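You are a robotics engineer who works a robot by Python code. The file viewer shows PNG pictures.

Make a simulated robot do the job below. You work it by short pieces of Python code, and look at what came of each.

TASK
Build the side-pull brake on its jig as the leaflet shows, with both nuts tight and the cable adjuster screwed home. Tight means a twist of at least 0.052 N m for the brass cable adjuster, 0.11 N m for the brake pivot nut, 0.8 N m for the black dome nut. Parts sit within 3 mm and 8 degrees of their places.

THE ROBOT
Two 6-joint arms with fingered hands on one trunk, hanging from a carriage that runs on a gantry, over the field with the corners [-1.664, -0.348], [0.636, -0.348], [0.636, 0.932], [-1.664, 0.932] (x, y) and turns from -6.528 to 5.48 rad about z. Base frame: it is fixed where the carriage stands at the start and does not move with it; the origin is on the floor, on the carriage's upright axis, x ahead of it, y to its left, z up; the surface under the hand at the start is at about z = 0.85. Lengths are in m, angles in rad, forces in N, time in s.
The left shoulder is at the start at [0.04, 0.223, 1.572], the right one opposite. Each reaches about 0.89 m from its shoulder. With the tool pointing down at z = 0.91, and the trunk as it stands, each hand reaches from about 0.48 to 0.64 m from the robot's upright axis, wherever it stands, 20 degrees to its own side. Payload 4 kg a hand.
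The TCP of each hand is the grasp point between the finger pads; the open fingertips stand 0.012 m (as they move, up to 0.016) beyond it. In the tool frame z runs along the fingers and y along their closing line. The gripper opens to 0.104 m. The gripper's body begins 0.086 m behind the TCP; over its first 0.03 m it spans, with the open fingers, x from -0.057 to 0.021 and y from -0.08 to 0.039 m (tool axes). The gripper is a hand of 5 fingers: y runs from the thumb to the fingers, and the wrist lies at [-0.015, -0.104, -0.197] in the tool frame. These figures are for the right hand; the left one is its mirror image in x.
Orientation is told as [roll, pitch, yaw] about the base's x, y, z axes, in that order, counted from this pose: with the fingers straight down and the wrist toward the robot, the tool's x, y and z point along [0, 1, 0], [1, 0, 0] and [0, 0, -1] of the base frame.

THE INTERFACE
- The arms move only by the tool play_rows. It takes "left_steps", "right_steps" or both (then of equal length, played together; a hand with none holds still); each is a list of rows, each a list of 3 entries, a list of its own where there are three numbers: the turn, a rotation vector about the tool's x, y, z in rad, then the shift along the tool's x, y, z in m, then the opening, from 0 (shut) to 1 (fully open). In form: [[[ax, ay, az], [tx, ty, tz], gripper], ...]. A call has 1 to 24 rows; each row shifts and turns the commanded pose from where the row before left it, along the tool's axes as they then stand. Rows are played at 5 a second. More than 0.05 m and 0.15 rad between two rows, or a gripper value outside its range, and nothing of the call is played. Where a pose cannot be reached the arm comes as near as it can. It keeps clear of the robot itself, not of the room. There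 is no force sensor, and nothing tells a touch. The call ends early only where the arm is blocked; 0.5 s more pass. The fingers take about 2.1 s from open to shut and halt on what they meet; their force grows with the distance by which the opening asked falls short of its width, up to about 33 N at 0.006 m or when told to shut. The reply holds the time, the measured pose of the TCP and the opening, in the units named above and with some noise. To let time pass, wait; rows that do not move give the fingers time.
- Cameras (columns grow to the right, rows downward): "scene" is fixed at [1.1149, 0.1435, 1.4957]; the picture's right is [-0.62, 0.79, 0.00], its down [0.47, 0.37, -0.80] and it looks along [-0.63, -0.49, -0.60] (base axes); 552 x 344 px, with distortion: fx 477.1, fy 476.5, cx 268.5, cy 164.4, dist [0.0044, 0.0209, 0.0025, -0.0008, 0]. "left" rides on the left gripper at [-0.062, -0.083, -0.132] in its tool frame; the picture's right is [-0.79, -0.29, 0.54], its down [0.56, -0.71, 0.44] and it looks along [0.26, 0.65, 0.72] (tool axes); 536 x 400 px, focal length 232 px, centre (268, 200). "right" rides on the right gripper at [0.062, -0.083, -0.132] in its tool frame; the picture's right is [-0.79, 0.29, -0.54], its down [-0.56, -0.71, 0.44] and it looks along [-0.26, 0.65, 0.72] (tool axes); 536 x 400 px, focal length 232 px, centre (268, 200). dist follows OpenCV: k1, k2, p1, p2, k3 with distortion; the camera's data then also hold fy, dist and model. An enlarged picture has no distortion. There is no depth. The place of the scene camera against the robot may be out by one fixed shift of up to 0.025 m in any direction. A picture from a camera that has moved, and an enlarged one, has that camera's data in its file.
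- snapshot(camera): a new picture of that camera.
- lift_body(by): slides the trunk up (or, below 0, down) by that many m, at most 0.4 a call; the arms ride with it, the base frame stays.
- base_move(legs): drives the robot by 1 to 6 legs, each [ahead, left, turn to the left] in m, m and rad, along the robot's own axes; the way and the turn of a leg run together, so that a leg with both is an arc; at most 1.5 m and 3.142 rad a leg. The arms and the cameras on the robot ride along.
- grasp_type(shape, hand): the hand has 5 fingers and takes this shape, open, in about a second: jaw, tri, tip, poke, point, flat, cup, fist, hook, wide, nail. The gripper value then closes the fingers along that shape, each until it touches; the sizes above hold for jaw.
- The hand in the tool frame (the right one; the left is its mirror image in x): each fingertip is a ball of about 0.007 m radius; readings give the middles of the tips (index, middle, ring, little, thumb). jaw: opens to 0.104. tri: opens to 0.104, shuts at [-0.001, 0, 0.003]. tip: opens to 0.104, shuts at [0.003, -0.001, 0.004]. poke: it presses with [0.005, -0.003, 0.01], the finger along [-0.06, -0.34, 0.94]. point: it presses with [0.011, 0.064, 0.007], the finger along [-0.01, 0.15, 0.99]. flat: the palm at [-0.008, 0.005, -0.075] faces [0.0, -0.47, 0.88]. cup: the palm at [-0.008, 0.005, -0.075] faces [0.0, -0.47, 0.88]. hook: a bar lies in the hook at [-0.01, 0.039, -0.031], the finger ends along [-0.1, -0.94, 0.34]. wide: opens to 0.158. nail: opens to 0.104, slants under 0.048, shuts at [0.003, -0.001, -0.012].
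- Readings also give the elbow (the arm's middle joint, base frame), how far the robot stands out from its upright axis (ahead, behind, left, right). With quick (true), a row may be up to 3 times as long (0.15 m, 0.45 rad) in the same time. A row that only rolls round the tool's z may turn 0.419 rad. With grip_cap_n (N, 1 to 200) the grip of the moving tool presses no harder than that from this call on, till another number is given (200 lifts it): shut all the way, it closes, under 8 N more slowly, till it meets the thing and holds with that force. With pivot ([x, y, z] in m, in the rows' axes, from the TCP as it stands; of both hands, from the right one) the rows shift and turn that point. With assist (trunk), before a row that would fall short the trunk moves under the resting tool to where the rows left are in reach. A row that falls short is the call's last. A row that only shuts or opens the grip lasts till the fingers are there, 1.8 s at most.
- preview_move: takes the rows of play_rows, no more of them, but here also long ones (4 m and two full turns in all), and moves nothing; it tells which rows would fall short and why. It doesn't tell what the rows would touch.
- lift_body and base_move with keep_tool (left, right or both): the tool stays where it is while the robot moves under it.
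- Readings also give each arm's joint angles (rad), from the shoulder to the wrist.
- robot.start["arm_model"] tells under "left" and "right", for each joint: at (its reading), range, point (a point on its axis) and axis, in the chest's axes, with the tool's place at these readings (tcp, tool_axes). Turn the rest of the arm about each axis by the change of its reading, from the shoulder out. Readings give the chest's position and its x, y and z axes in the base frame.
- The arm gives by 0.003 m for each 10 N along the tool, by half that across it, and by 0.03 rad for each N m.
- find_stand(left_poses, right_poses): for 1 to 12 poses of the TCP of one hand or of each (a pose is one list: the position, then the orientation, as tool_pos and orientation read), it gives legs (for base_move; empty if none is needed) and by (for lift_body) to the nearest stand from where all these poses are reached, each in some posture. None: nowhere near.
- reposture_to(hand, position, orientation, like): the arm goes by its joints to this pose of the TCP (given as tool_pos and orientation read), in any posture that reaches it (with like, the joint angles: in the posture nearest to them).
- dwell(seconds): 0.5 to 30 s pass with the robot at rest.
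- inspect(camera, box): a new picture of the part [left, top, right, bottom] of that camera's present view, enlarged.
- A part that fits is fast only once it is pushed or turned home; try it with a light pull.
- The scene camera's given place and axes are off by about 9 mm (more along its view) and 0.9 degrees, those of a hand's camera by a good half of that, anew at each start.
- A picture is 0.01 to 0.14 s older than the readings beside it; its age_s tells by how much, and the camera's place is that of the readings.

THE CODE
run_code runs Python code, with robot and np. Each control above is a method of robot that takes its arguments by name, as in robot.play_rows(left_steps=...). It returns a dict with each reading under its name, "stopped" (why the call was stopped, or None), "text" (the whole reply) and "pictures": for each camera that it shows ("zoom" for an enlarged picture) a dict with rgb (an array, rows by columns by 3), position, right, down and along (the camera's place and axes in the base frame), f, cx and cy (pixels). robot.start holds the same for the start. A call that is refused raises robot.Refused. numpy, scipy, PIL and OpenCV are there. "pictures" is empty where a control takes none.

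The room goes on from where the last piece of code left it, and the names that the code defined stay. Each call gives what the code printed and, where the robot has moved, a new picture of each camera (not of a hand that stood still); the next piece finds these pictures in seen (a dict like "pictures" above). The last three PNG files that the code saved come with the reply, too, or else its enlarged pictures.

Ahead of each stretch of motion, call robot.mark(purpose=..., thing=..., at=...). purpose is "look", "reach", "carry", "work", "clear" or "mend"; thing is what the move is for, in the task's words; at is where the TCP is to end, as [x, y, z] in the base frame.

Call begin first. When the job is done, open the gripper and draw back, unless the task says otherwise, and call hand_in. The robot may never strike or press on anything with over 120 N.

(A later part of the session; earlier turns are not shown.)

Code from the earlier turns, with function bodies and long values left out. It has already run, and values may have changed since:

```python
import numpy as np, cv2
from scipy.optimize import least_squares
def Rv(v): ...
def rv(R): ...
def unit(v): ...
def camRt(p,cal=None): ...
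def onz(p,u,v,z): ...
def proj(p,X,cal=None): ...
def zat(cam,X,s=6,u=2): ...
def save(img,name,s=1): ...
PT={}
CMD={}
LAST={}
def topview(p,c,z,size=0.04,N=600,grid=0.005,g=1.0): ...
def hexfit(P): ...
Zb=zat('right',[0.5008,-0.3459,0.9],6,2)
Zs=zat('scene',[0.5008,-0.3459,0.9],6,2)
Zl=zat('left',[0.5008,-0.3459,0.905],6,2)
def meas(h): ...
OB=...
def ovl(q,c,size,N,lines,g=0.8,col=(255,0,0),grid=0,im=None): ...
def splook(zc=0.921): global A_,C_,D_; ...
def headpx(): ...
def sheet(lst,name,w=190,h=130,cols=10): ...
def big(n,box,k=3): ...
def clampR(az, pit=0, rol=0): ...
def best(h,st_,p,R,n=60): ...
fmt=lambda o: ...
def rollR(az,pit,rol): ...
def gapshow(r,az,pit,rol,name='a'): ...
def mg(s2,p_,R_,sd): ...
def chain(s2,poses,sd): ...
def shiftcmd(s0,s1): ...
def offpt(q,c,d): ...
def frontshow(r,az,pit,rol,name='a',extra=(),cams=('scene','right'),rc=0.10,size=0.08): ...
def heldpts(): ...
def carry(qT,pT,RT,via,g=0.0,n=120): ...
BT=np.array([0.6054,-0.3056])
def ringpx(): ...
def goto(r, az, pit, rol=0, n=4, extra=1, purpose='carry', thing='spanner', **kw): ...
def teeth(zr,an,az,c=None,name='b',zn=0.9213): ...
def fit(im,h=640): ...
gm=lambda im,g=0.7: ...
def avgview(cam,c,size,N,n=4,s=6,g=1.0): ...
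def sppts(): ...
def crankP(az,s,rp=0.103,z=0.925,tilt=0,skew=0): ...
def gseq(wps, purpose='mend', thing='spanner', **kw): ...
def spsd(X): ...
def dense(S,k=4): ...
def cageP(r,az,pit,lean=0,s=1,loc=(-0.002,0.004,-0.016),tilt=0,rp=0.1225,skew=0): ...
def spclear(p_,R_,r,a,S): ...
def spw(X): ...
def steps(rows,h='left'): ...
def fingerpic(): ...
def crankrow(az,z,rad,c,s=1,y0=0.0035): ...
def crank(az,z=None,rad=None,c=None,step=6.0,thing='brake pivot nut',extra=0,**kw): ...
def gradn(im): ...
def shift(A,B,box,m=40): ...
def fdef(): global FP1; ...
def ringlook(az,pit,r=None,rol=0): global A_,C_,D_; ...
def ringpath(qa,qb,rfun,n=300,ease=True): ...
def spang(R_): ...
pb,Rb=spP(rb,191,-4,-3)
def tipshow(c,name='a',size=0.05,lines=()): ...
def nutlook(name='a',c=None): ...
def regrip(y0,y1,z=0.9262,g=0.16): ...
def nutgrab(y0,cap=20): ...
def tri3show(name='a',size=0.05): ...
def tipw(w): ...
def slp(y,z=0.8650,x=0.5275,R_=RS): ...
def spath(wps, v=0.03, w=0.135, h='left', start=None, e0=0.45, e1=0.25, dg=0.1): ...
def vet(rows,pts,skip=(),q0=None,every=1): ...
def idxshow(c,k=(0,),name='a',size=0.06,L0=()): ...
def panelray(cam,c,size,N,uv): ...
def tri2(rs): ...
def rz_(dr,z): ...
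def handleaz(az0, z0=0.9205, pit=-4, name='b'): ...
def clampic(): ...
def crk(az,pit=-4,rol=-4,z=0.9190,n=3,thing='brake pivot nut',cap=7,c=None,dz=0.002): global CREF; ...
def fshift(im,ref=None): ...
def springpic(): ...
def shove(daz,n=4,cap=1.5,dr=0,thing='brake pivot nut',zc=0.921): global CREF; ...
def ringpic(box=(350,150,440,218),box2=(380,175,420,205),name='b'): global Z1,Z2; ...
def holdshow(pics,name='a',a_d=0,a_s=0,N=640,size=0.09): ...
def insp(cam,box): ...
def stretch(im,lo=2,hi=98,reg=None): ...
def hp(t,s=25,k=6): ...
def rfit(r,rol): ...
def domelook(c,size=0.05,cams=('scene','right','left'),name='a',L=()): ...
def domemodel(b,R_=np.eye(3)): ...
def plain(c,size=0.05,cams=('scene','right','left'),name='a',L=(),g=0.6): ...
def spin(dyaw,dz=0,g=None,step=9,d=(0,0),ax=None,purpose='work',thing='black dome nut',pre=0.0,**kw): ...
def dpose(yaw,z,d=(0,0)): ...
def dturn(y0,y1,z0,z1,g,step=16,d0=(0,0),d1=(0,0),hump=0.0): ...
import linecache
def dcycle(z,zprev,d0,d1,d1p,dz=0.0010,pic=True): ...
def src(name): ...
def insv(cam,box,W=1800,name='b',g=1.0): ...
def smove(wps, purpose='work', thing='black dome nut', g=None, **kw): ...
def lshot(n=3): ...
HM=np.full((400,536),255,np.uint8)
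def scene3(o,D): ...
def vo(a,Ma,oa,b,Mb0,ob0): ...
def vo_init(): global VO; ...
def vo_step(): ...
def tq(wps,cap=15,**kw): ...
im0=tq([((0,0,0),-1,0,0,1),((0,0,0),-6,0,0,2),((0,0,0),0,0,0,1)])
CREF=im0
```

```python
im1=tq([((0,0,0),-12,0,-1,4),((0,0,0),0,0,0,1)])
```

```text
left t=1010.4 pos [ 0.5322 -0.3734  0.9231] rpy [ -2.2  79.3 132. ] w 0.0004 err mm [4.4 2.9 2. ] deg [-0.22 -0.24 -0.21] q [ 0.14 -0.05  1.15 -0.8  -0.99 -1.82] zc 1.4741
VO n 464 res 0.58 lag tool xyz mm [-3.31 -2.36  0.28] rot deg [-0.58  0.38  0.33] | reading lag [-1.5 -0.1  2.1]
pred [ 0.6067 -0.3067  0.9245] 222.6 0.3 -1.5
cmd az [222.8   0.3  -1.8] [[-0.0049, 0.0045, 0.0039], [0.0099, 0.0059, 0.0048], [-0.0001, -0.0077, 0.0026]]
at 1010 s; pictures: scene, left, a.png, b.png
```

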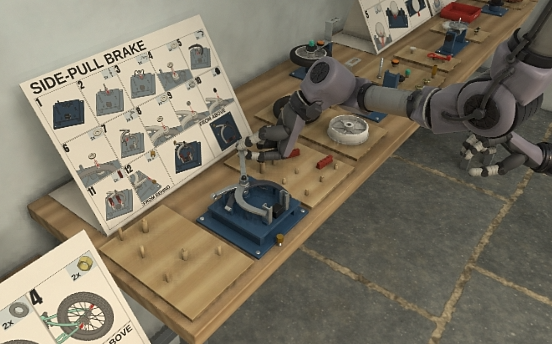

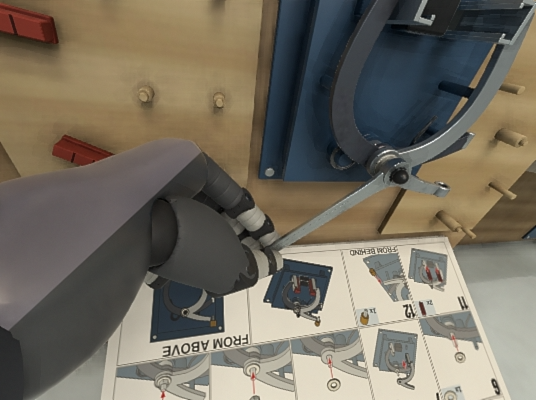

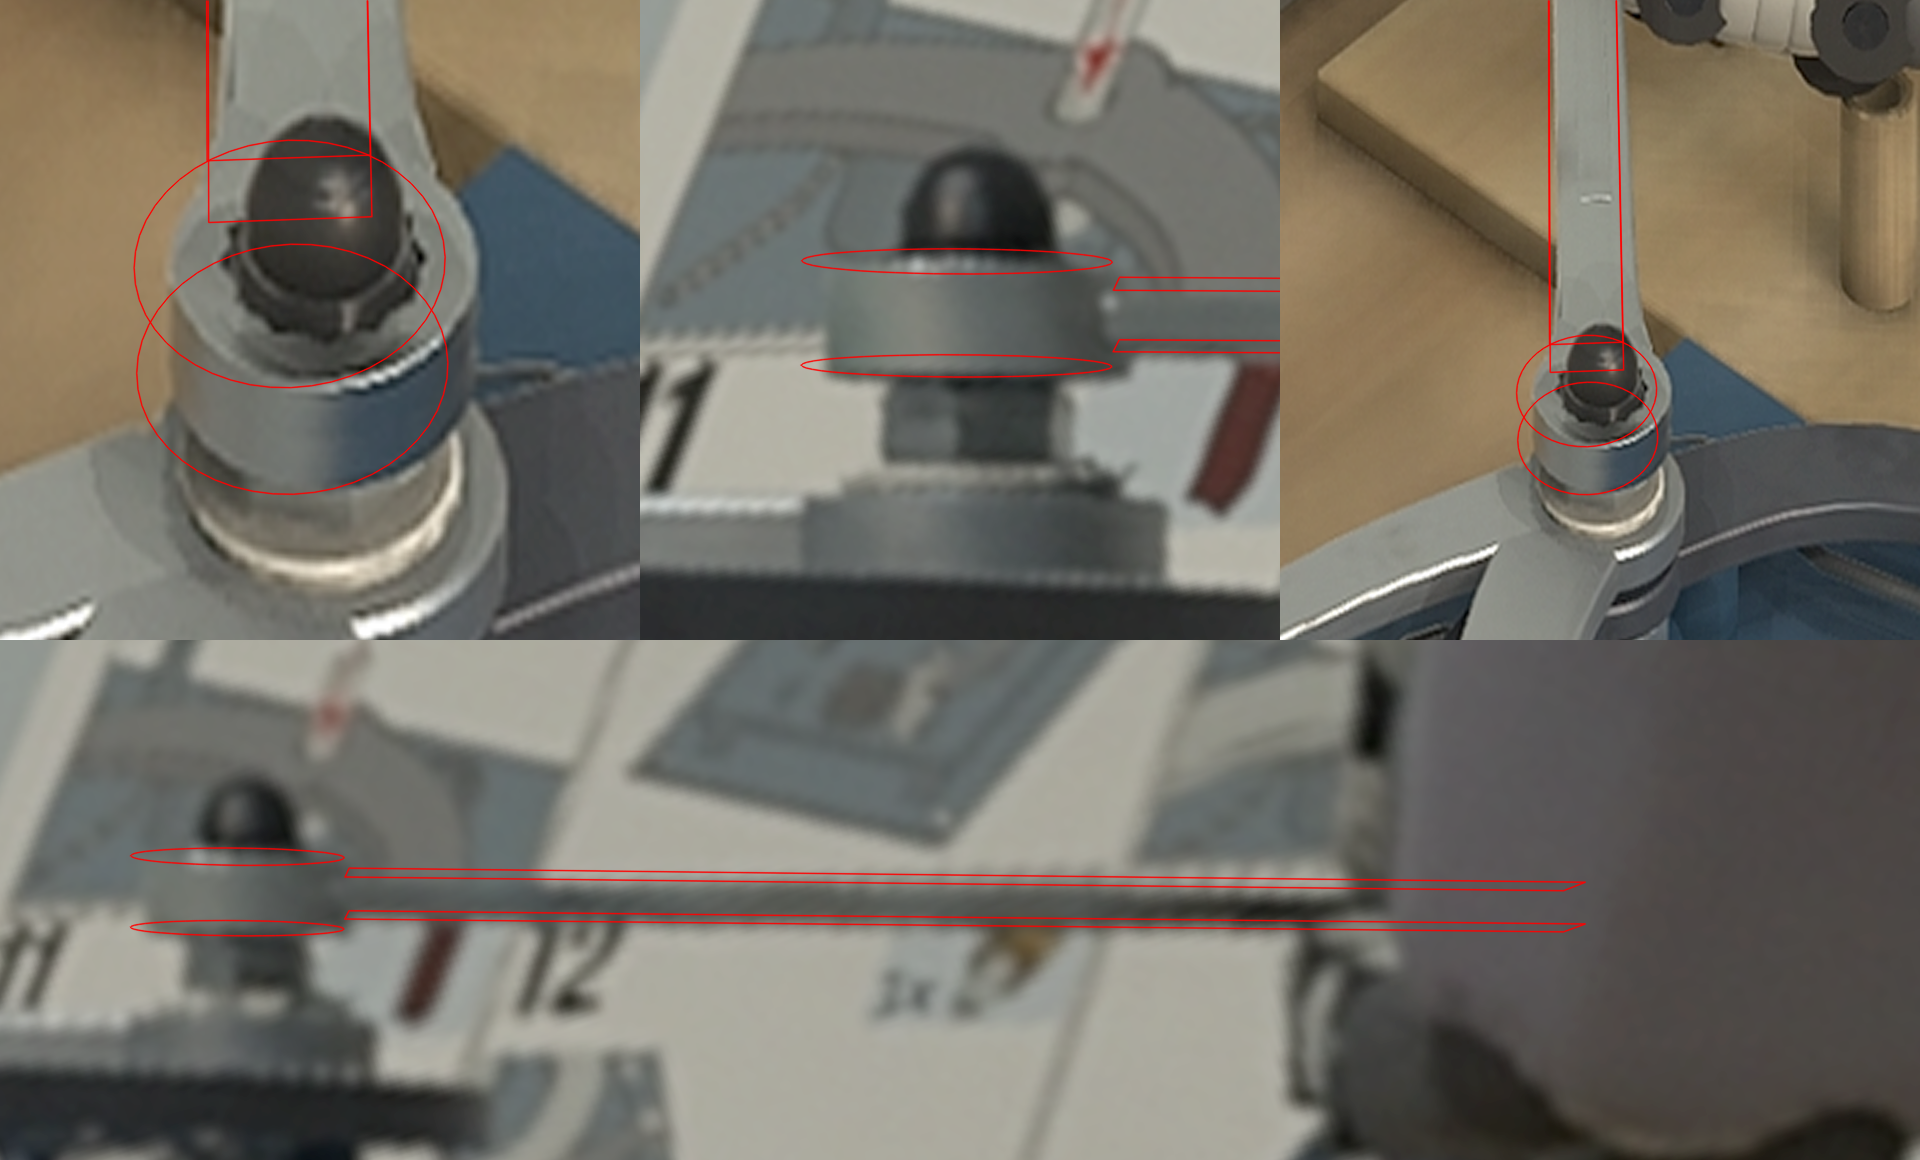

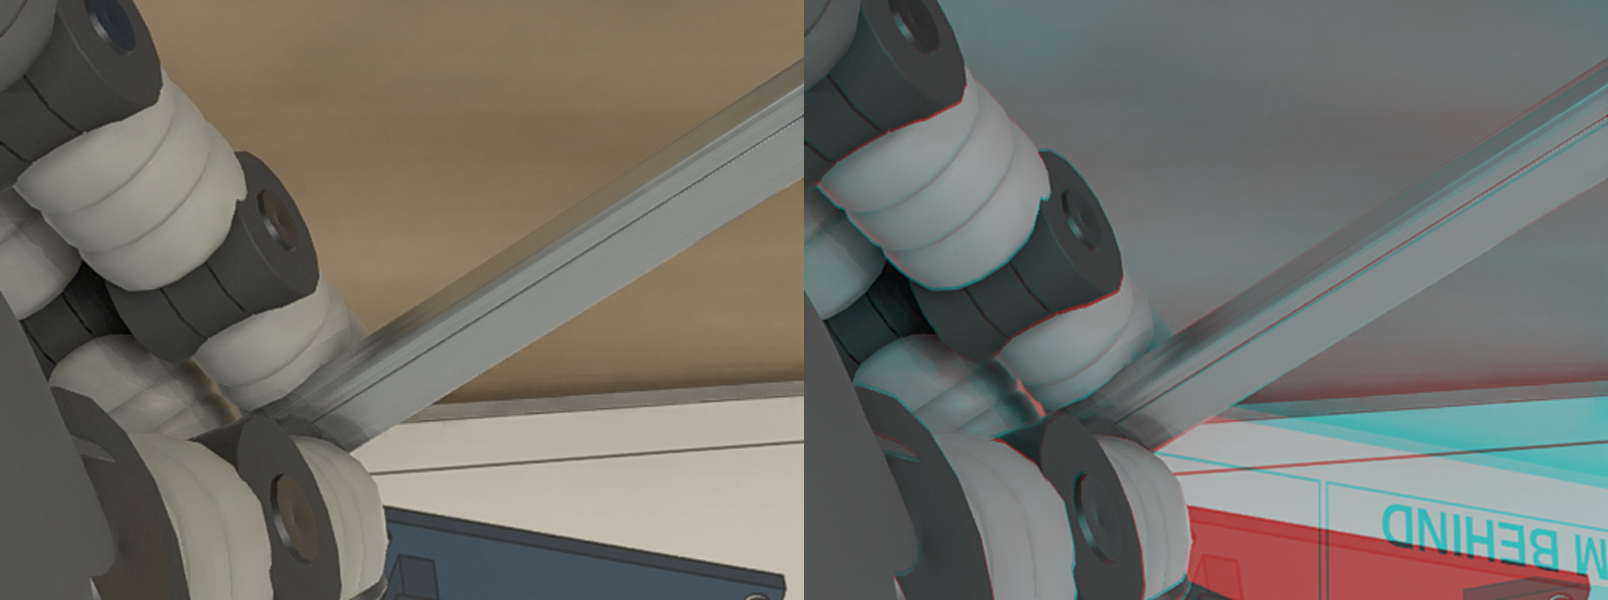

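```python
def plainavg(c,size,cams=('scene','right','left'),name='a',n=4,g=0.55):
    N=1900//len(cams); save(np.hstack([np.mean([ovl(zat(cam,c,6,2),c,size,N,[],g=g).astype(float) for _ in range(n)],0).astype(np.uint8) for cam in cams]),name)
plainavg(np.r_[BT,0.923],0.024)
plainavg(np.r_[BT,0.900],0.04,name='b',n=2)
```

```text
at 1010 s; pictures: a.png, b.png
```

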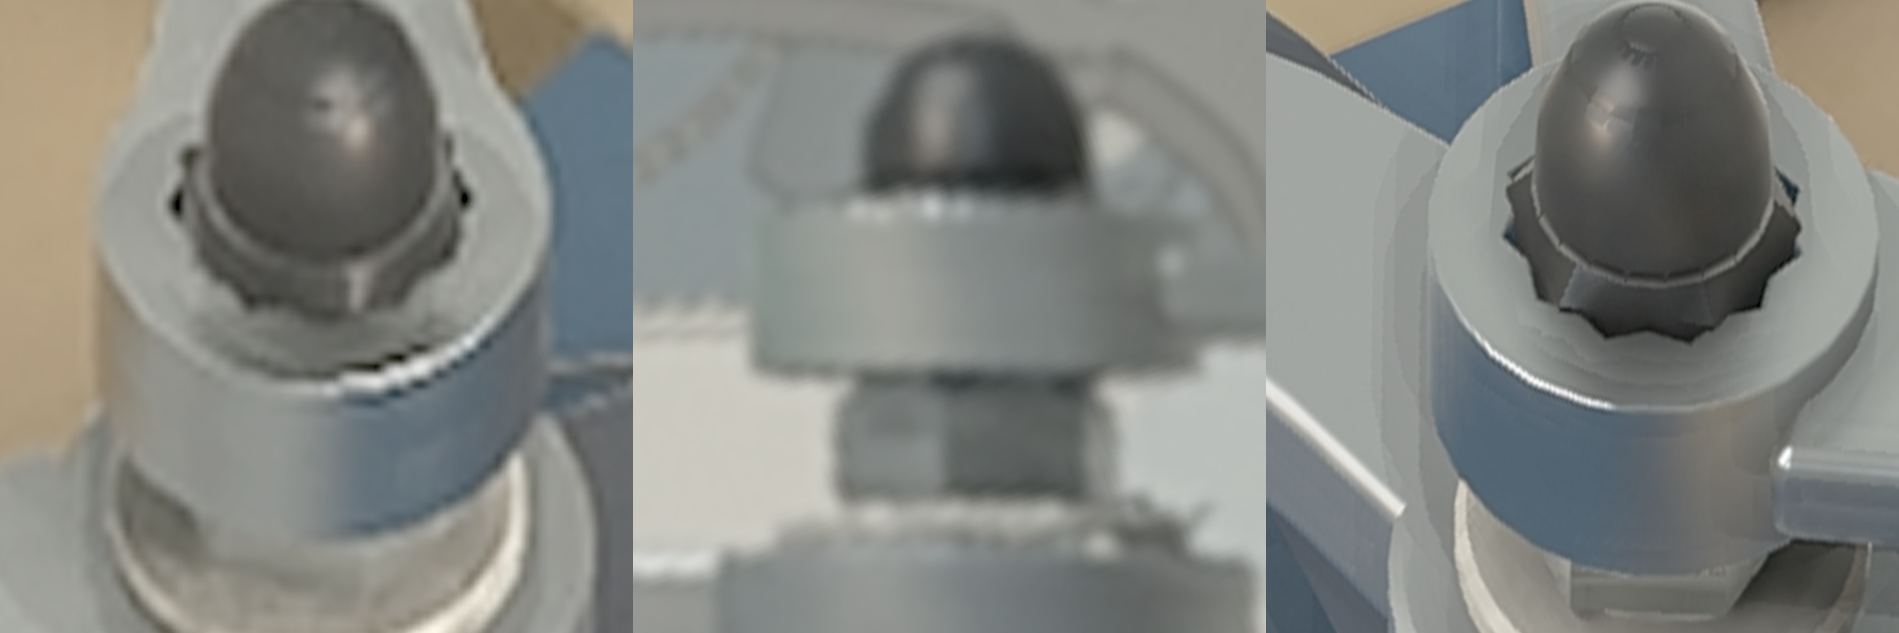

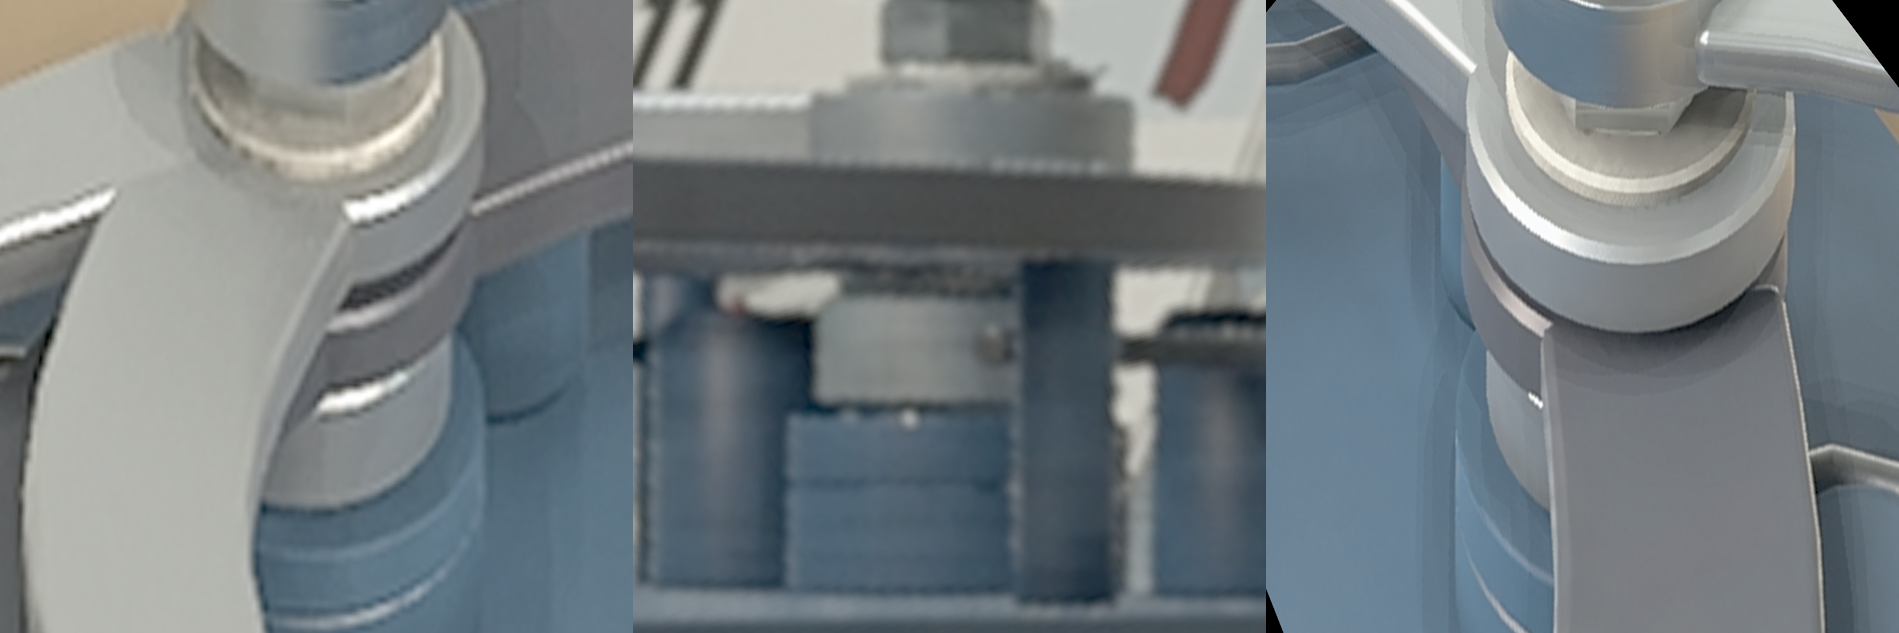

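```python
def tq2(wps,cap=15,**kw):
    smove(wps,grip_cap_n=cap,**kw); vo_step(); plainavg(np.r_[BT,0.922],0.024,n=3); im=clampic()
    mix=np.dstack([CREF.mean(2),im.mean(2),im.mean(2)]).astype(np.uint8); save(np.hstack([im,mix]),'b')
    print('cmd az',spang(CMD['left'][1]),[LAST['left_fingertips'][i] for i in (0,1,4)],fshift(im)); return im
im1=tq2([((0,0,0),-10,0,0,3),((0,0,0),0,0,0,1)])
```

```text
left t=1011.3 pos [ 0.5217 -0.3599  0.9234] rpy [ -1.8  79.  122.6] w 0.0004 err mm [4.4 2.5 2.3] deg [-0.1  -0.01  0.01] q [ 0.03 -0.05  1.29 -0.74 -0.9  -2.  ] zc 1.474
VO n 541 res 0.49 lag tool xyz mm [-4.23 -2.43 -0.32] rot deg [-0.85  0.51  0.13] | reading lag [-1.6 -0.3  2.1]
cmd az [212.8   0.3  -1.8] [[-0.0049, 0.0045, 0.0039], [0.0099, 0.0059, 0.0048], [-0.0001, -0.0077, 0.0026]] [[0.6, 3.9], [3.5, 3.7], [0.5, 3.2], [-0.2, 0.7]]
at 1011 s; pictures: scene, left, a.png, b.png
```

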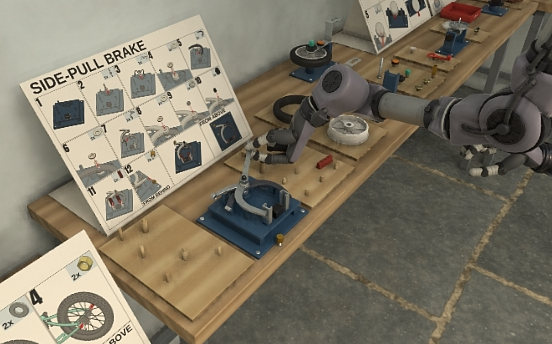

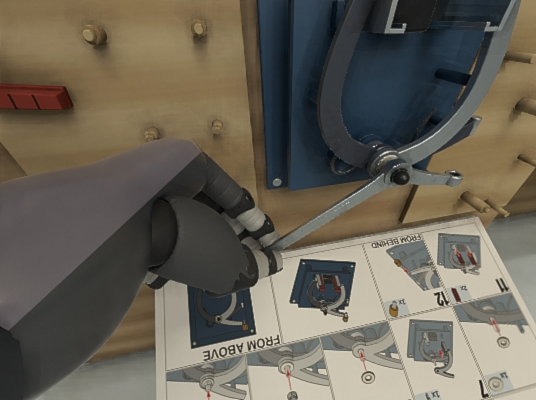

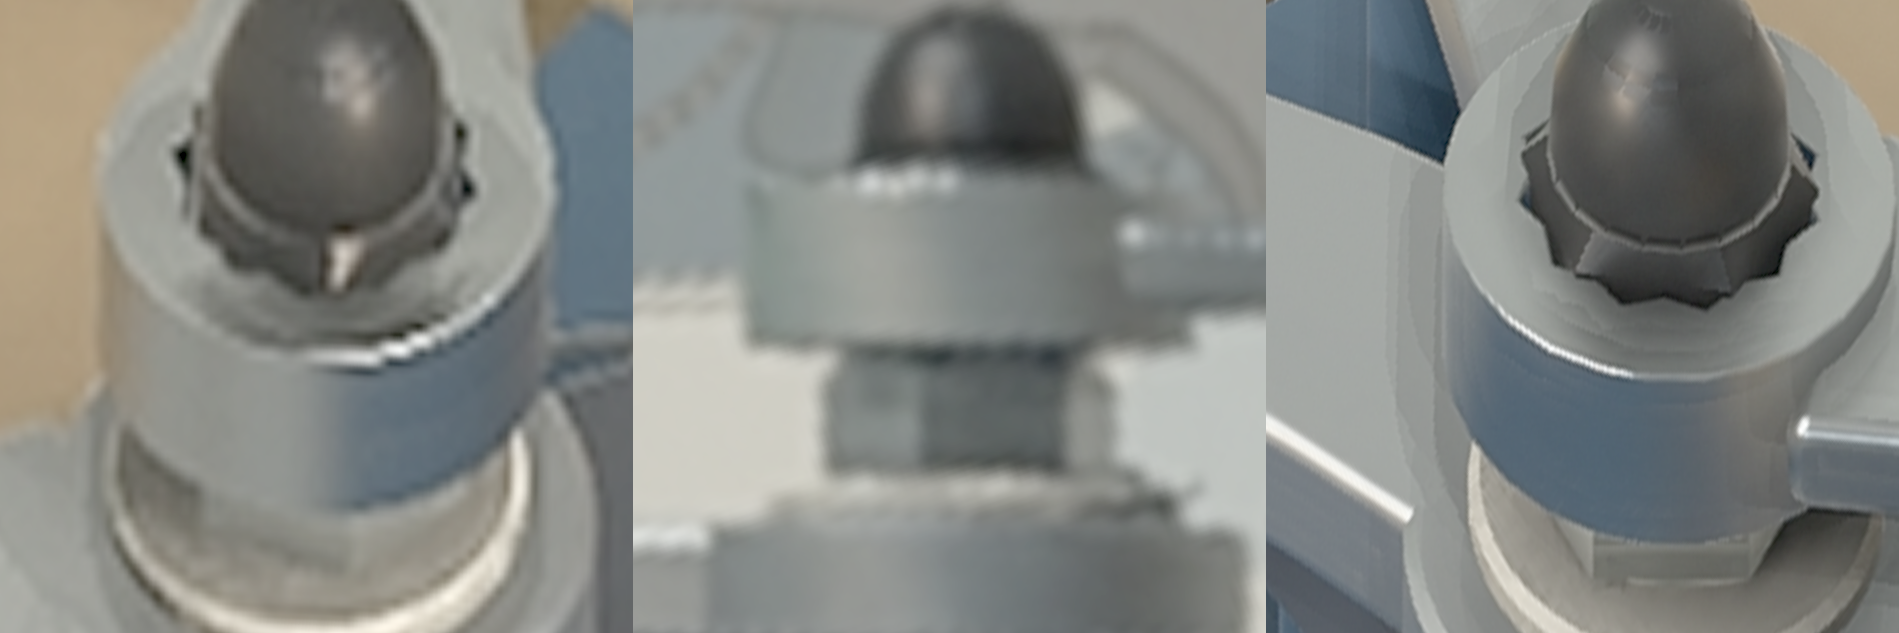

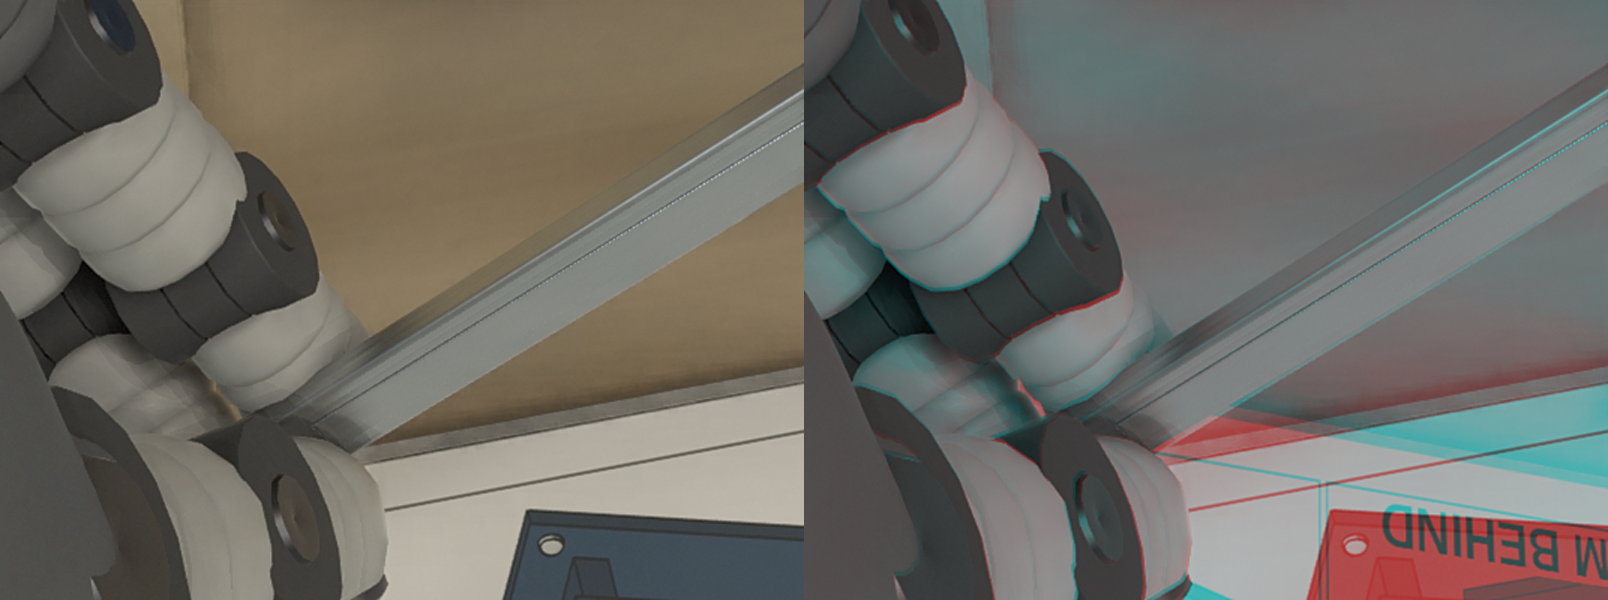

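```python
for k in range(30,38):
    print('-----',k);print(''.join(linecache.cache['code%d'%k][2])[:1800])
try:
    print('socket',hexfit([onz(Rb,u,v,0.8948) for u,v in ((120,787),(200,781),(244,838),(212,904),(131,910),(89,851))]))
    save(fit(gm(Rb['rgb'],0.6),1100),'a')
except Exception as e: print(e)
```

```text
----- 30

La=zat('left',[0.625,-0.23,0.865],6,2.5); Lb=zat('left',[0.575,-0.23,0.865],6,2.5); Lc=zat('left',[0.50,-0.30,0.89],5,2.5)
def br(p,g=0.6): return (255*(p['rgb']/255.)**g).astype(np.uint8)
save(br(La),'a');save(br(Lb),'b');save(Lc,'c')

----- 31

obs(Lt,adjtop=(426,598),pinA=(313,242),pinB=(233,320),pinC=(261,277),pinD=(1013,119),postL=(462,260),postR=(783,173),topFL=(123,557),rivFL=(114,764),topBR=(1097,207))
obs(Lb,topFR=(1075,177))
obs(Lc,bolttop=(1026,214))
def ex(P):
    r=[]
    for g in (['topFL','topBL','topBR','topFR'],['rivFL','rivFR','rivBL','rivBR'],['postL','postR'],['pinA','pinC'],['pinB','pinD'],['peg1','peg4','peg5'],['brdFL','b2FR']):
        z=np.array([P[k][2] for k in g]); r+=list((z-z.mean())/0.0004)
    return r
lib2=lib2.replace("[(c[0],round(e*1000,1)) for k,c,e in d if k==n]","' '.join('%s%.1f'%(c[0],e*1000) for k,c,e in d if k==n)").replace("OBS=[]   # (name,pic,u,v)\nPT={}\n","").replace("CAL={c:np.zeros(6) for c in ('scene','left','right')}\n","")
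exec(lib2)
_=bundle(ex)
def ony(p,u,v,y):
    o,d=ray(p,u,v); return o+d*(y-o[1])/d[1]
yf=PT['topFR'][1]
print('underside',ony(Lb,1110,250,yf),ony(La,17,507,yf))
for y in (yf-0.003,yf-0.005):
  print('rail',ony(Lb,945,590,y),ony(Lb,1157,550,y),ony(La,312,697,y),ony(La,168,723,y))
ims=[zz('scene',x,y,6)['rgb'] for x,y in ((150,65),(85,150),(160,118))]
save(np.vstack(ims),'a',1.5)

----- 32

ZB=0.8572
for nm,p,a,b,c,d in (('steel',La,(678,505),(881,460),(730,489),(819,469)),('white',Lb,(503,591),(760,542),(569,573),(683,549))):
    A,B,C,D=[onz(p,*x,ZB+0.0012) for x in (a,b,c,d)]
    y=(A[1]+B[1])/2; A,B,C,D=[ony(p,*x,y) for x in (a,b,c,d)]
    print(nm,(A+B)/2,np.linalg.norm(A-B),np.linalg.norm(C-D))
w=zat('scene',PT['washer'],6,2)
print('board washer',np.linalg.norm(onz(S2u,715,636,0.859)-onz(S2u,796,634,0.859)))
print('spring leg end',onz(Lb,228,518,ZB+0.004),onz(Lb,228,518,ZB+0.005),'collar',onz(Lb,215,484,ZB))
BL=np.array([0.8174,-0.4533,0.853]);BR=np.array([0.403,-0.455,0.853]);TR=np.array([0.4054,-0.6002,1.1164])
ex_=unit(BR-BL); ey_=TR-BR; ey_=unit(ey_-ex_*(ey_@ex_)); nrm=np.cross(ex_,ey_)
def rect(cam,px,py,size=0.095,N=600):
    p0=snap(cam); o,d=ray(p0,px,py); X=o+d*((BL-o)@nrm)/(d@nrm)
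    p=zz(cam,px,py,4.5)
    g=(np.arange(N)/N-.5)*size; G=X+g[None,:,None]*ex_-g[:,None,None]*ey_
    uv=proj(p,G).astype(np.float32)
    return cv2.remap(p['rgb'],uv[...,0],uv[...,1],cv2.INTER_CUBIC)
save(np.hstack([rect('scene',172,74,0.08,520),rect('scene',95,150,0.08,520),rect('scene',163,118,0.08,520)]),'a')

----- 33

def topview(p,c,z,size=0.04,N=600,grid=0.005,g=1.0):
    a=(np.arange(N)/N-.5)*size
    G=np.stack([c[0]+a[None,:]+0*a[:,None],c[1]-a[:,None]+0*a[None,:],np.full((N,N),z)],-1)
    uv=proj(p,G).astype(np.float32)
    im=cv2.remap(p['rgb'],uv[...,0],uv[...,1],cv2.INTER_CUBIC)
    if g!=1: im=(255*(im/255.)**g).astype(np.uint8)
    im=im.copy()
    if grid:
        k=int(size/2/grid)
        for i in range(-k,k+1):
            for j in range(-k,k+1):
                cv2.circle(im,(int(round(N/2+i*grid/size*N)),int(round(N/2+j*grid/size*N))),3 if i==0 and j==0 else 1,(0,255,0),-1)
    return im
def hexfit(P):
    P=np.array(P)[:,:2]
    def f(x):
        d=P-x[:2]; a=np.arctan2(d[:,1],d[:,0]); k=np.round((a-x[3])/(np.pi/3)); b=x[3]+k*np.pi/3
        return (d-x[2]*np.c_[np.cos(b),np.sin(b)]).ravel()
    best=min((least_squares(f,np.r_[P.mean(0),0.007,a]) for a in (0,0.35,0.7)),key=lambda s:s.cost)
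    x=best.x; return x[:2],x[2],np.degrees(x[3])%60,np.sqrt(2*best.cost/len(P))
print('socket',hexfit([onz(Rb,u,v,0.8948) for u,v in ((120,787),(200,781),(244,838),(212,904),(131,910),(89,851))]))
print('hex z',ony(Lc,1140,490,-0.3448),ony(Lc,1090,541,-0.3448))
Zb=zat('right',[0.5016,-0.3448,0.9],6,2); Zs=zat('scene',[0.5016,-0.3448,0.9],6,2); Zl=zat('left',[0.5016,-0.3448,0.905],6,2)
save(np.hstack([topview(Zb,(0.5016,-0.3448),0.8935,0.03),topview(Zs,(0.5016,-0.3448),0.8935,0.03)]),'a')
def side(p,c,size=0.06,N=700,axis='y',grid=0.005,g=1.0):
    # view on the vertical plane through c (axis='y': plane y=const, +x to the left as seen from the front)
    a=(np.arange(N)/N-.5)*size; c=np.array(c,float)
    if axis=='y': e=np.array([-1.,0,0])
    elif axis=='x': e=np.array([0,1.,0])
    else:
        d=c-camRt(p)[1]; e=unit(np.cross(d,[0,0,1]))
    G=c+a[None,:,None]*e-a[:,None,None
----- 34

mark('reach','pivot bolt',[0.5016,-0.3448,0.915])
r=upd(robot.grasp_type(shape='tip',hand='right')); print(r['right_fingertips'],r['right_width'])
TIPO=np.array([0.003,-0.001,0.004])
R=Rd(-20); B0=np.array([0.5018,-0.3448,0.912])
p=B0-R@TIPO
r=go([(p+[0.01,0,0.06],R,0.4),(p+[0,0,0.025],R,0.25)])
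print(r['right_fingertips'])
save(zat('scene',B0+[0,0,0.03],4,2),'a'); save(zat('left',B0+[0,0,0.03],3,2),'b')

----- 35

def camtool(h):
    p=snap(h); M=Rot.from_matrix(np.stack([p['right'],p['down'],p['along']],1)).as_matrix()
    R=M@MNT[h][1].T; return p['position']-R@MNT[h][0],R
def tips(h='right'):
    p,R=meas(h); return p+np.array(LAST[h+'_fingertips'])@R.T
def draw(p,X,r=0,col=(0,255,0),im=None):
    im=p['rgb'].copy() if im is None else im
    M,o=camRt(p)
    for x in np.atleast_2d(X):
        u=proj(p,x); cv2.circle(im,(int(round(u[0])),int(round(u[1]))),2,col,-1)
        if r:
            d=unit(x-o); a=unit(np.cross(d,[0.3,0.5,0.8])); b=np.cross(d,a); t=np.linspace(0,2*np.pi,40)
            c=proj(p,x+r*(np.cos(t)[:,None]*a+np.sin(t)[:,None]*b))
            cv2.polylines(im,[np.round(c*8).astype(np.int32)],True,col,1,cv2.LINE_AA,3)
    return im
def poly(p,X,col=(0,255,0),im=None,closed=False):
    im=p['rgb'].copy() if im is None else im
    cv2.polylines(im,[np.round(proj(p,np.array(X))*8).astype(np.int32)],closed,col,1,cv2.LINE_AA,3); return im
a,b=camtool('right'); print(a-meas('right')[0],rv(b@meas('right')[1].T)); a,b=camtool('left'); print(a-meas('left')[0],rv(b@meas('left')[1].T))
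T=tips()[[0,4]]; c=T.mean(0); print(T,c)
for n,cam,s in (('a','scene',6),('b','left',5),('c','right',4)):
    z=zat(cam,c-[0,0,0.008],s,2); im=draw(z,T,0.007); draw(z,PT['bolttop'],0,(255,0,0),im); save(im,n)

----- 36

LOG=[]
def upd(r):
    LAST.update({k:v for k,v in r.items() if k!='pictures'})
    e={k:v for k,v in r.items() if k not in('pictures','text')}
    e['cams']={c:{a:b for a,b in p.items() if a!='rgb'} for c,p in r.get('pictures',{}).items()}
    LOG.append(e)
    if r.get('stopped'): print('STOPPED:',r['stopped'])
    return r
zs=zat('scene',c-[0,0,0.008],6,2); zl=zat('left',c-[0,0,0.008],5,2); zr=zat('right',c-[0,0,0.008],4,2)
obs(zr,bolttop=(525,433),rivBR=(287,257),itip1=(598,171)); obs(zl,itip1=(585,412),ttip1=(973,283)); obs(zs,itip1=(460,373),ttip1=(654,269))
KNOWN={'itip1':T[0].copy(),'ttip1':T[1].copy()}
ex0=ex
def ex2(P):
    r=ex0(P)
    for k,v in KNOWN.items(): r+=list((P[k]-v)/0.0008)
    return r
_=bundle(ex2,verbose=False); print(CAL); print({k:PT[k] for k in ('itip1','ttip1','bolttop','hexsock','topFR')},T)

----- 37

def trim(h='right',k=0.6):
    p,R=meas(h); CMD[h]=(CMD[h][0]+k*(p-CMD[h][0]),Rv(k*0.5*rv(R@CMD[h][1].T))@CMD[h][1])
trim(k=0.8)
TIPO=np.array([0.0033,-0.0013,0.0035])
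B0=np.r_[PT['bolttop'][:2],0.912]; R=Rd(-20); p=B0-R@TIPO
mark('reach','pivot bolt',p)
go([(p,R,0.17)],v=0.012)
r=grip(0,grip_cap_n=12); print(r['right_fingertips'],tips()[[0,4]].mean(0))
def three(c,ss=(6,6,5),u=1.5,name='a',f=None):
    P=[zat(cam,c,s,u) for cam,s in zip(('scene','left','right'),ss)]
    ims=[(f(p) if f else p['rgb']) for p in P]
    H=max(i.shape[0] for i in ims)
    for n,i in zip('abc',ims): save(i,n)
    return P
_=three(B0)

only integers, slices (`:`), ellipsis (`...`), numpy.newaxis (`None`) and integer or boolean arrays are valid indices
at 1011 s; pictures: none, as the robot has not moved
```

```python
import os,glob
print(os.getcwd(),len(glob.glob('*.png')),sorted(glob.glob('*.png'))[:20])
cands=[(k,v['cam'],np.round(v['position'],3).tolist(),v['rgb'].shape,round(v['f'])) for k,v in list(globals().items()) if isinstance(v,dict) and 'rgb' in v and 'cam' in v]
print(cands); print({k:np.round(PT[k],4) for k in PT})
```

```text
1104, 3), 2385), ('S3', 'scene', [1.115, 0.144, 1.496], (347, 552, 3), 1672), ('L1', 'left', [0.525, -0.075, 1.113], (400, 536, 3), 926), ('L2', 'left', [0.525, -0.075, 1.113], (400, 536, 3), 810), ('S1u', 'scene', [1.115, 0.144, 1.496], (868, 1380, 3), 4773), ('S2u', 'scene', [1.115, 0.144, 1.496], (868, 1380, 3), 4767), ('S3u', 'scene', [1.115, 0.144, 1.496], (868, 1380, 3), 4180), ('R1u', 'right', [0.289, -0.412, 1.261], (1000, 1340, 3), 1273), ('R2u', 'right', [0.289, -0.412, 1.261], (1000, 1340, 3), 2024), ('R3u', 'right', [0.289, -0.412, 1.261], (1000, 1340, 3), 3470), ('L1u', 'left', [0.525, -0.075, 1.113], (1000, 1340, 3), 2315), ('L2u', 'left', [0.525, -0.075, 1.113], (1000, 1340, 3), 2026), ('sc', 'scene', [1.115, 0.144, 1.496], (344, 552, 3), 477), ('lc', 'left', [0.525, -0.075, 1.113], (400, 536, 3), 232), ('Rdk',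 'right', [0.512, -0.302, 1.161], (1000, 1340, 3), 2315), ('Lt', 'left', [0.613, 0.123, 0.925], (1000, 1340, 3), 2315), ('La', 'left', [0.613, 0.123, 0.925], (1000, 1340, 3), 3470), ('Lb', 'left', [0.613, 0.123, 0.925], (1000, 1340, 3), 3473), ('Lc', 'left', [0.613, 0.123, 0.925], (1000, 1340, 3), 2894), ('Zb', 'right', [0.442, -0.257, 1.079], (800, 1072, 3), 2776), ('Zs', 'scene', [1.115, 0.144, 1.496], (694, 1104, 3), 5722), ('Zl', 'left', [0.613, 0.122, 0.926], (800, 1072, 3), 2776), ('zl', 'left', [0.613, 0.122, 0.926], (800, 1072, 3), 2315), ('zr', 'right', [0.497, -0.339, 0.979], (800, 1072, 3), 1388), ('Pr', 'right', [0.535, -0.371, 1.062], (800, 1072, 3), 1157), ('L', 'left', [0.613, 0.123, 0.925], (400, 536, 3), 232), ('Rf', 'right', [0.49, -0.137, 0.991], (800, 1072, 3), 1852), ('Rlow', 'right', [0.611, -0.101, 0.933], (1000, 1340, 3), 1504), ('R3f', 'right', [0.289, -0.413, 1.261], (1000, 1340, 3), 3470), ('Raf', 'right', [0.512, -0.302, 1.162], (1000, 1340, 3), 1504), ('sp', 'scene', [1.115, 0.144, 1.496], (347, 552, 3), 2869), ('Zr', 'right', [0.497, -0.339, 0.979], (800, 1072, 3), 1388), ('Qr', 'right', [0.497, -0.339, 0.979], (800, 800, 3), 4168), ('c2', 'scene', [1.115, 0.144, 1.496], (500, 500, 3), 8583), ('SA', 'scene', [1.115, 0.144, 1.496], (694, 1104, 3), 5727), ('RA', 'right', [0.524, -0.367, 1.067], (800, 1072, 3), 2315), ('LB', 'left', [0.613, 0.123, 0.925], (800, 1072, 3), 2776), ('RF', 'right', [0.524, -0.367, 1.067], (400, 536, 3), 232), ('RAf', 'right', [0.525, -0.366, 1.068], (800, 1072, 3), 2315), ('Sh', 'scene', [1.115, 0.144, 1.496], (694, 1104, 3), 3816), ('Lh', 'left', [0.613, 0.123, 0.925], (800, 1072, 3), 2315), ('Rh', 'right', [0.524, -0.367, 1.067], (800, 1072, 3), 1389), ('Sx', 'scene', [1.115, 0.144, 1.496], (694, 1104, 3), 5722),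 ('Lx', 'left', [0.613, 0.123, 0.925], (800, 1072, 3), 2776), ('Rx_', 'right', [0.492, -0.139, 0.992], (800, 1072, 3), 1852), ('Sc', 'scene', [1.115, 0.144, 1.496], (1041, 1656, 3), 8590), ('Sd', 'scene', [1.115, 0.144, 1.496], (694, 1104, 3), 3825), ('Rd_', 'right', [0.551, -0.227, 1.076], (800, 1072, 3), 1389), ('Ld', 'left', [0.613, 0.123, 0.925], (800, 1072, 3), 1852), ('Rdf', 'right', [0.549, -0.227, 1.075], (800, 1072, 3), 1389), ('Sj', 'scene', [1.115, 0.144, 1.496], (694, 1104, 3), 5727), ('Rj', 'right', [0.551, -0.227, 1.076], (800, 1072, 3), 1389), ('S_', 'scene', [1.115, 0.144, 1.496], (694, 1104, 3), 3818), ('SVfull', 'right', [0.469, -0.311, 1.083], (400, 536, 3), 232), ('Rp_', 'right', [0.288, 0.157, 0.896], (800, 1072, 3), 2315), ('RO', 'right', [0.288, 0.157, 0.896], (800, 1072, 3), 2776), ('ROf', 'right', [0.285, 0.165, 0.897], (800, 1072, 3), 2776), ('Lq', 'left', [0.646, -0.069, 0.837], (800, 1072, 3), 1852), ('A_', 'scene', [1.115, 0.144, 1.496], (694, 1104, 3), 5727), ('B_', 'left', [0.457, -0.272, 1.052], (800, 1072, 3), 926), ('Lf_', 'left', [0.506, -0.275, 0.985], (800, 1072, 3), 1852), ('ql', 'left', [0.508, -0.277, 1.011], (800, 1072, 3), 2776), ('SL', 'left', [0.523, -0.361, 1.041], (800, 1072, 3), 1620), ('SS', 'scene', [1.115, 0.144, 1.496], (694, 1104, 3), 4776), ('S6', 'scene', [1.115, 0.144, 1.496], (1041, 1656, 3), 8598), ('S6c', 'scene', [1.115, 0.144, 1.496], (600, 600, 3), 8598), ('qs', 'scene', [1.115, 0.144, 1.496], (1041, 1656, 3), 5727), ('SSw', 'scene', [1.115, 0.144, 1.496], (694, 1104, 3), 3060), ('SLw', 'left', [0.523, -0.361, 1.041], (800, 1072, 3), 1018), ('B2f', 'left', [0.638, -0.363, 1.031], (800, 1072, 3), 1388), ('C_', 'right', [0.191, 0.163, 0.897], (800, 1072, 3), 2776), ('Bf', 'left', [0.457, -0.272, 1.053], (800, 1072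, 3), 926), ('qb', 'scene', [1.115, 0.144, 1.496], (694, 1104, 3), 5727), ('qr', 'right', [0.285, 0.165, 0.897], (800, 1072, 3), 2779), ('A6', 'scene', [1.115, 0.144, 1.496], (1041, 1656, 3), 8583), ('C6', 'right', [0.285, 0.165, 0.897], (1200, 1608, 3), 4168), ('Ap', 'scene', [1.115, 0.144, 1.496], (1041, 1656, 3), 8583), ('c1', 'scene', [1.115, 0.144, 1.496], (500, 500, 3), 8583), ('Cp', 'right', [0.285, 0.165, 0.897], (600, 600, 3), 4164), ('q6', 'right', [0.285, 0.165, 0.897], (1200, 1608, 3), 4163), ('qr_', 'left', [0.593, -0.202, 1.079], (1200, 1608, 3), 4164), ('D_', 'right', [0.191, 0.163, 0.897], (800, 1072, 3), 1389), ('L_', 'left', [0.514, -0.219, 1.03], (1200, 1608, 3), 4168), ('R__', 'right', [0.285, 0.165, 0.897], (800, 1072, 3), 1852), ('FROZ0', 'right', [0.285, 0.165, 0.897], (800, 1072, 3), 2776), ('qf', 'right', [0.191, 0.163, 0.897], (800, 1072, 3), 2776), ('Ll', 'left', [0.463, -0.287, 1.059], (800, 1072, 3), 1852), ('Rr_', 'right', [0.191, 0.163, 0.897], (800, 1072, 3), 2315), ('Z2', 'left', [0.472, -0.286, 1.058], (800, 1072, 3), 2779), ('Cr', 'right', [0.191, 0.163, 0.897], (2000, 2680, 3), 6939), ('now', 'right', [0.191, 0.163, 0.897], (2400, 3216, 3), 8327), ('Sx_', 'scene', [1.115, 0.144, 1.496], (694, 1104, 3), 4773), ('Rx2', 'right', [0.191, 0.163, 0.897], (1200, 1608, 3), 4164), ('Lx2', 'left', [0.463, -0.287, 1.059], (400, 536, 3), 579), ('Z3', 'left', [0.463, -0.287, 1.059], (1600, 2144, 3), 5557), ('now2', 'right', [0.191, 0.163, 0.897], (4000, 5360, 3), 13881), ('T1', 'left', [0.463, -0.243, 1.036], (4800, 6432, 3), 16672), ('T2', 'left', [0.487, -0.204, 1.03], (4800, 6432, 3), 16654), ('now3', 'right', [0.191, 0.163, 0.897], (4000, 5360, 3), 13881), ('Dl', 'left', [0.421, -0.202, 0.98], (800, 1072, 3), 2776), ('Ds', 'scene', [1.115, 0.144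, 1.496], (1041, 1656, 3), 8583), ('Dr', 'right', [0.191, 0.163, 0.897], (1200, 1608, 3), 4164)]
{'adjtop': array([ 0.6387, -0.1936,  0.873 ]), 'b2FR': array([ 0.7007, -0.2015,  0.8572]), 'bolttop': array([ 0.5008, -0.3459,  0.9237]), 'brdFL': array([ 0.5255, -0.2014,  0.8574]), 'darkhole': array([ 0.7701, -0.2981,  0.8834]), 'disc': array([ 0.406 , -0.3488,  0.8749]), 'hexsock': array([ 0.6053, -0.3057,  0.8945]), 'nut': array([ 0.4088, -0.2101,  0.8636]), 'peg1': array([ 0.5011, -0.2308,  0.872 ]), 'peg2': array([ 0.4462, -0.231 ,  0.8726]), 'peg3': array([ 0.3911, -0.2312,  0.872 ]), 'peg4': array([ 0.5007, -0.2876,  0.8718]), 'peg5': array([ 0.4557, -0.2882,  0.8717]), 'pinA': array([ 0.6452, -0.3227,  0.91  ]), 'pinB': array([ 0.6571, -0.2916,  0.9031]), 'pinC': array([ 0.6483, -0.2608,  0.9098]), 'pinD': array([ 0.5627, -0.2659,  0.9029]), 'postL': array([ 0.6261, -0.3097,  0.9016]), 'postR': array([ 0.5845, -0.3099,  0.9015]), 'ring': array([ 0.5035, -0.4083,  0.8731]), 'rivBL': array([ 0.6808, -0.3465,  0.8582]), 'rivFL': array([ 0.6812, -0.2096,  0.8581]), 'rivFR': array([ 0.5445, -0.2099,  0.8582]), 'topBL': array([ 0.6703, -0.3396,  0.8827]), 'topBR': array([ 0.5498, -0.3392,  0.8828]), 'topFL': array([ 0.6712, -0.2117,  0.8827]), 'topFR': array([ 0.5501, -0.2125,  0.8826]), 'tube': array([ 0.461 , -0.3455,  0.872 ]), 'washer': array([ 0.4912, -0.2376,  0.8603]), 'rivBR': array([ 0.5446, -0.3468,  0.8582]), 'silhole': array([ 0.6781, -0.3452,  0.8888]), 'itip1': array([ 0.5228, -0.3454,  0.9375]), 'ttip1': array([ 0.4823, -0.3384,  0.938 ]), 'washA': array([ 0.4897, -0.2387,  0.8589]), 'peg1s': array([ 0.5007, -0.2312,  0.872 ]), 'BOLT': array([ 0.6056, -0.3057,  0.9274]), 'BOLTn': array([ 0.6049, -0.3058,  0.9274])}
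at 1011 s; pictures: none, as the robot has not moved
```

```python
cs=np.array([0.6053,-0.3057,0.8948]); out=[]
for k,v in list(globals().items()):
    if isinstance(v,dict) and 'rgb' in v and 'cam' in v and k in ('Rdk','R1u','R2u','R3u','R3f','Raf','S1u','S2u','S3u','L1u','L2u','Ra','Rb','Rc','Pr','RA','RAf','Rh','zr','Zr','SA','Sh','Sx'):
        u=proj(v,cs); H,W=v['rgb'].shape[:2]
        if 30<u[0]<W-30 and 30<u[1]<H-30: out.append((round(v['f']/np.linalg.norm(camRt(v)[1]-cs)/1000,1),k))
print(sorted(out)[::-1])
ims=[]
for _,k in sorted(out)[::-1][:6]:
    im=topview(globals()[k],cs,0.8948,0.024,620,grid=0,g=0.5); cv2.putText(im,k,(10,30),0,1,(255,255,0),2); ims.append(im)
save(np.vstack([np.hstack(ims[:3]),np.hstack(ims[3:6])]),'a')
cb=np.array([0.5008,-0.3459,0.905])
save(np.hstack([ovl(Zl,cb,0.05,633,[],g=0.6,grid=0.005),ovl(Zs,cb,0.05,633,[],g=0.6),topview(Zb,cb,0.8935,0.03,633,grid=0.005,g=0.6)]),'b')
```

```text
[(np.float64(7.0), 'R3u'), (np.float64(7.0), 'R3f'), (np.float64(6.9), 'Rh'), (np.float64(5.9), 'Pr'), (np.float64(5.3), 'Raf'), (np.float64(5.2), 'S2u'), (np.float64(5.2), 'S1u'), (np.float64(4.2), 'Sh'), (np.float64(4.1), 'R2u'), (np.float64(2.6), 'R1u')]
at 1011 s; pictures: a.png, b.png
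```

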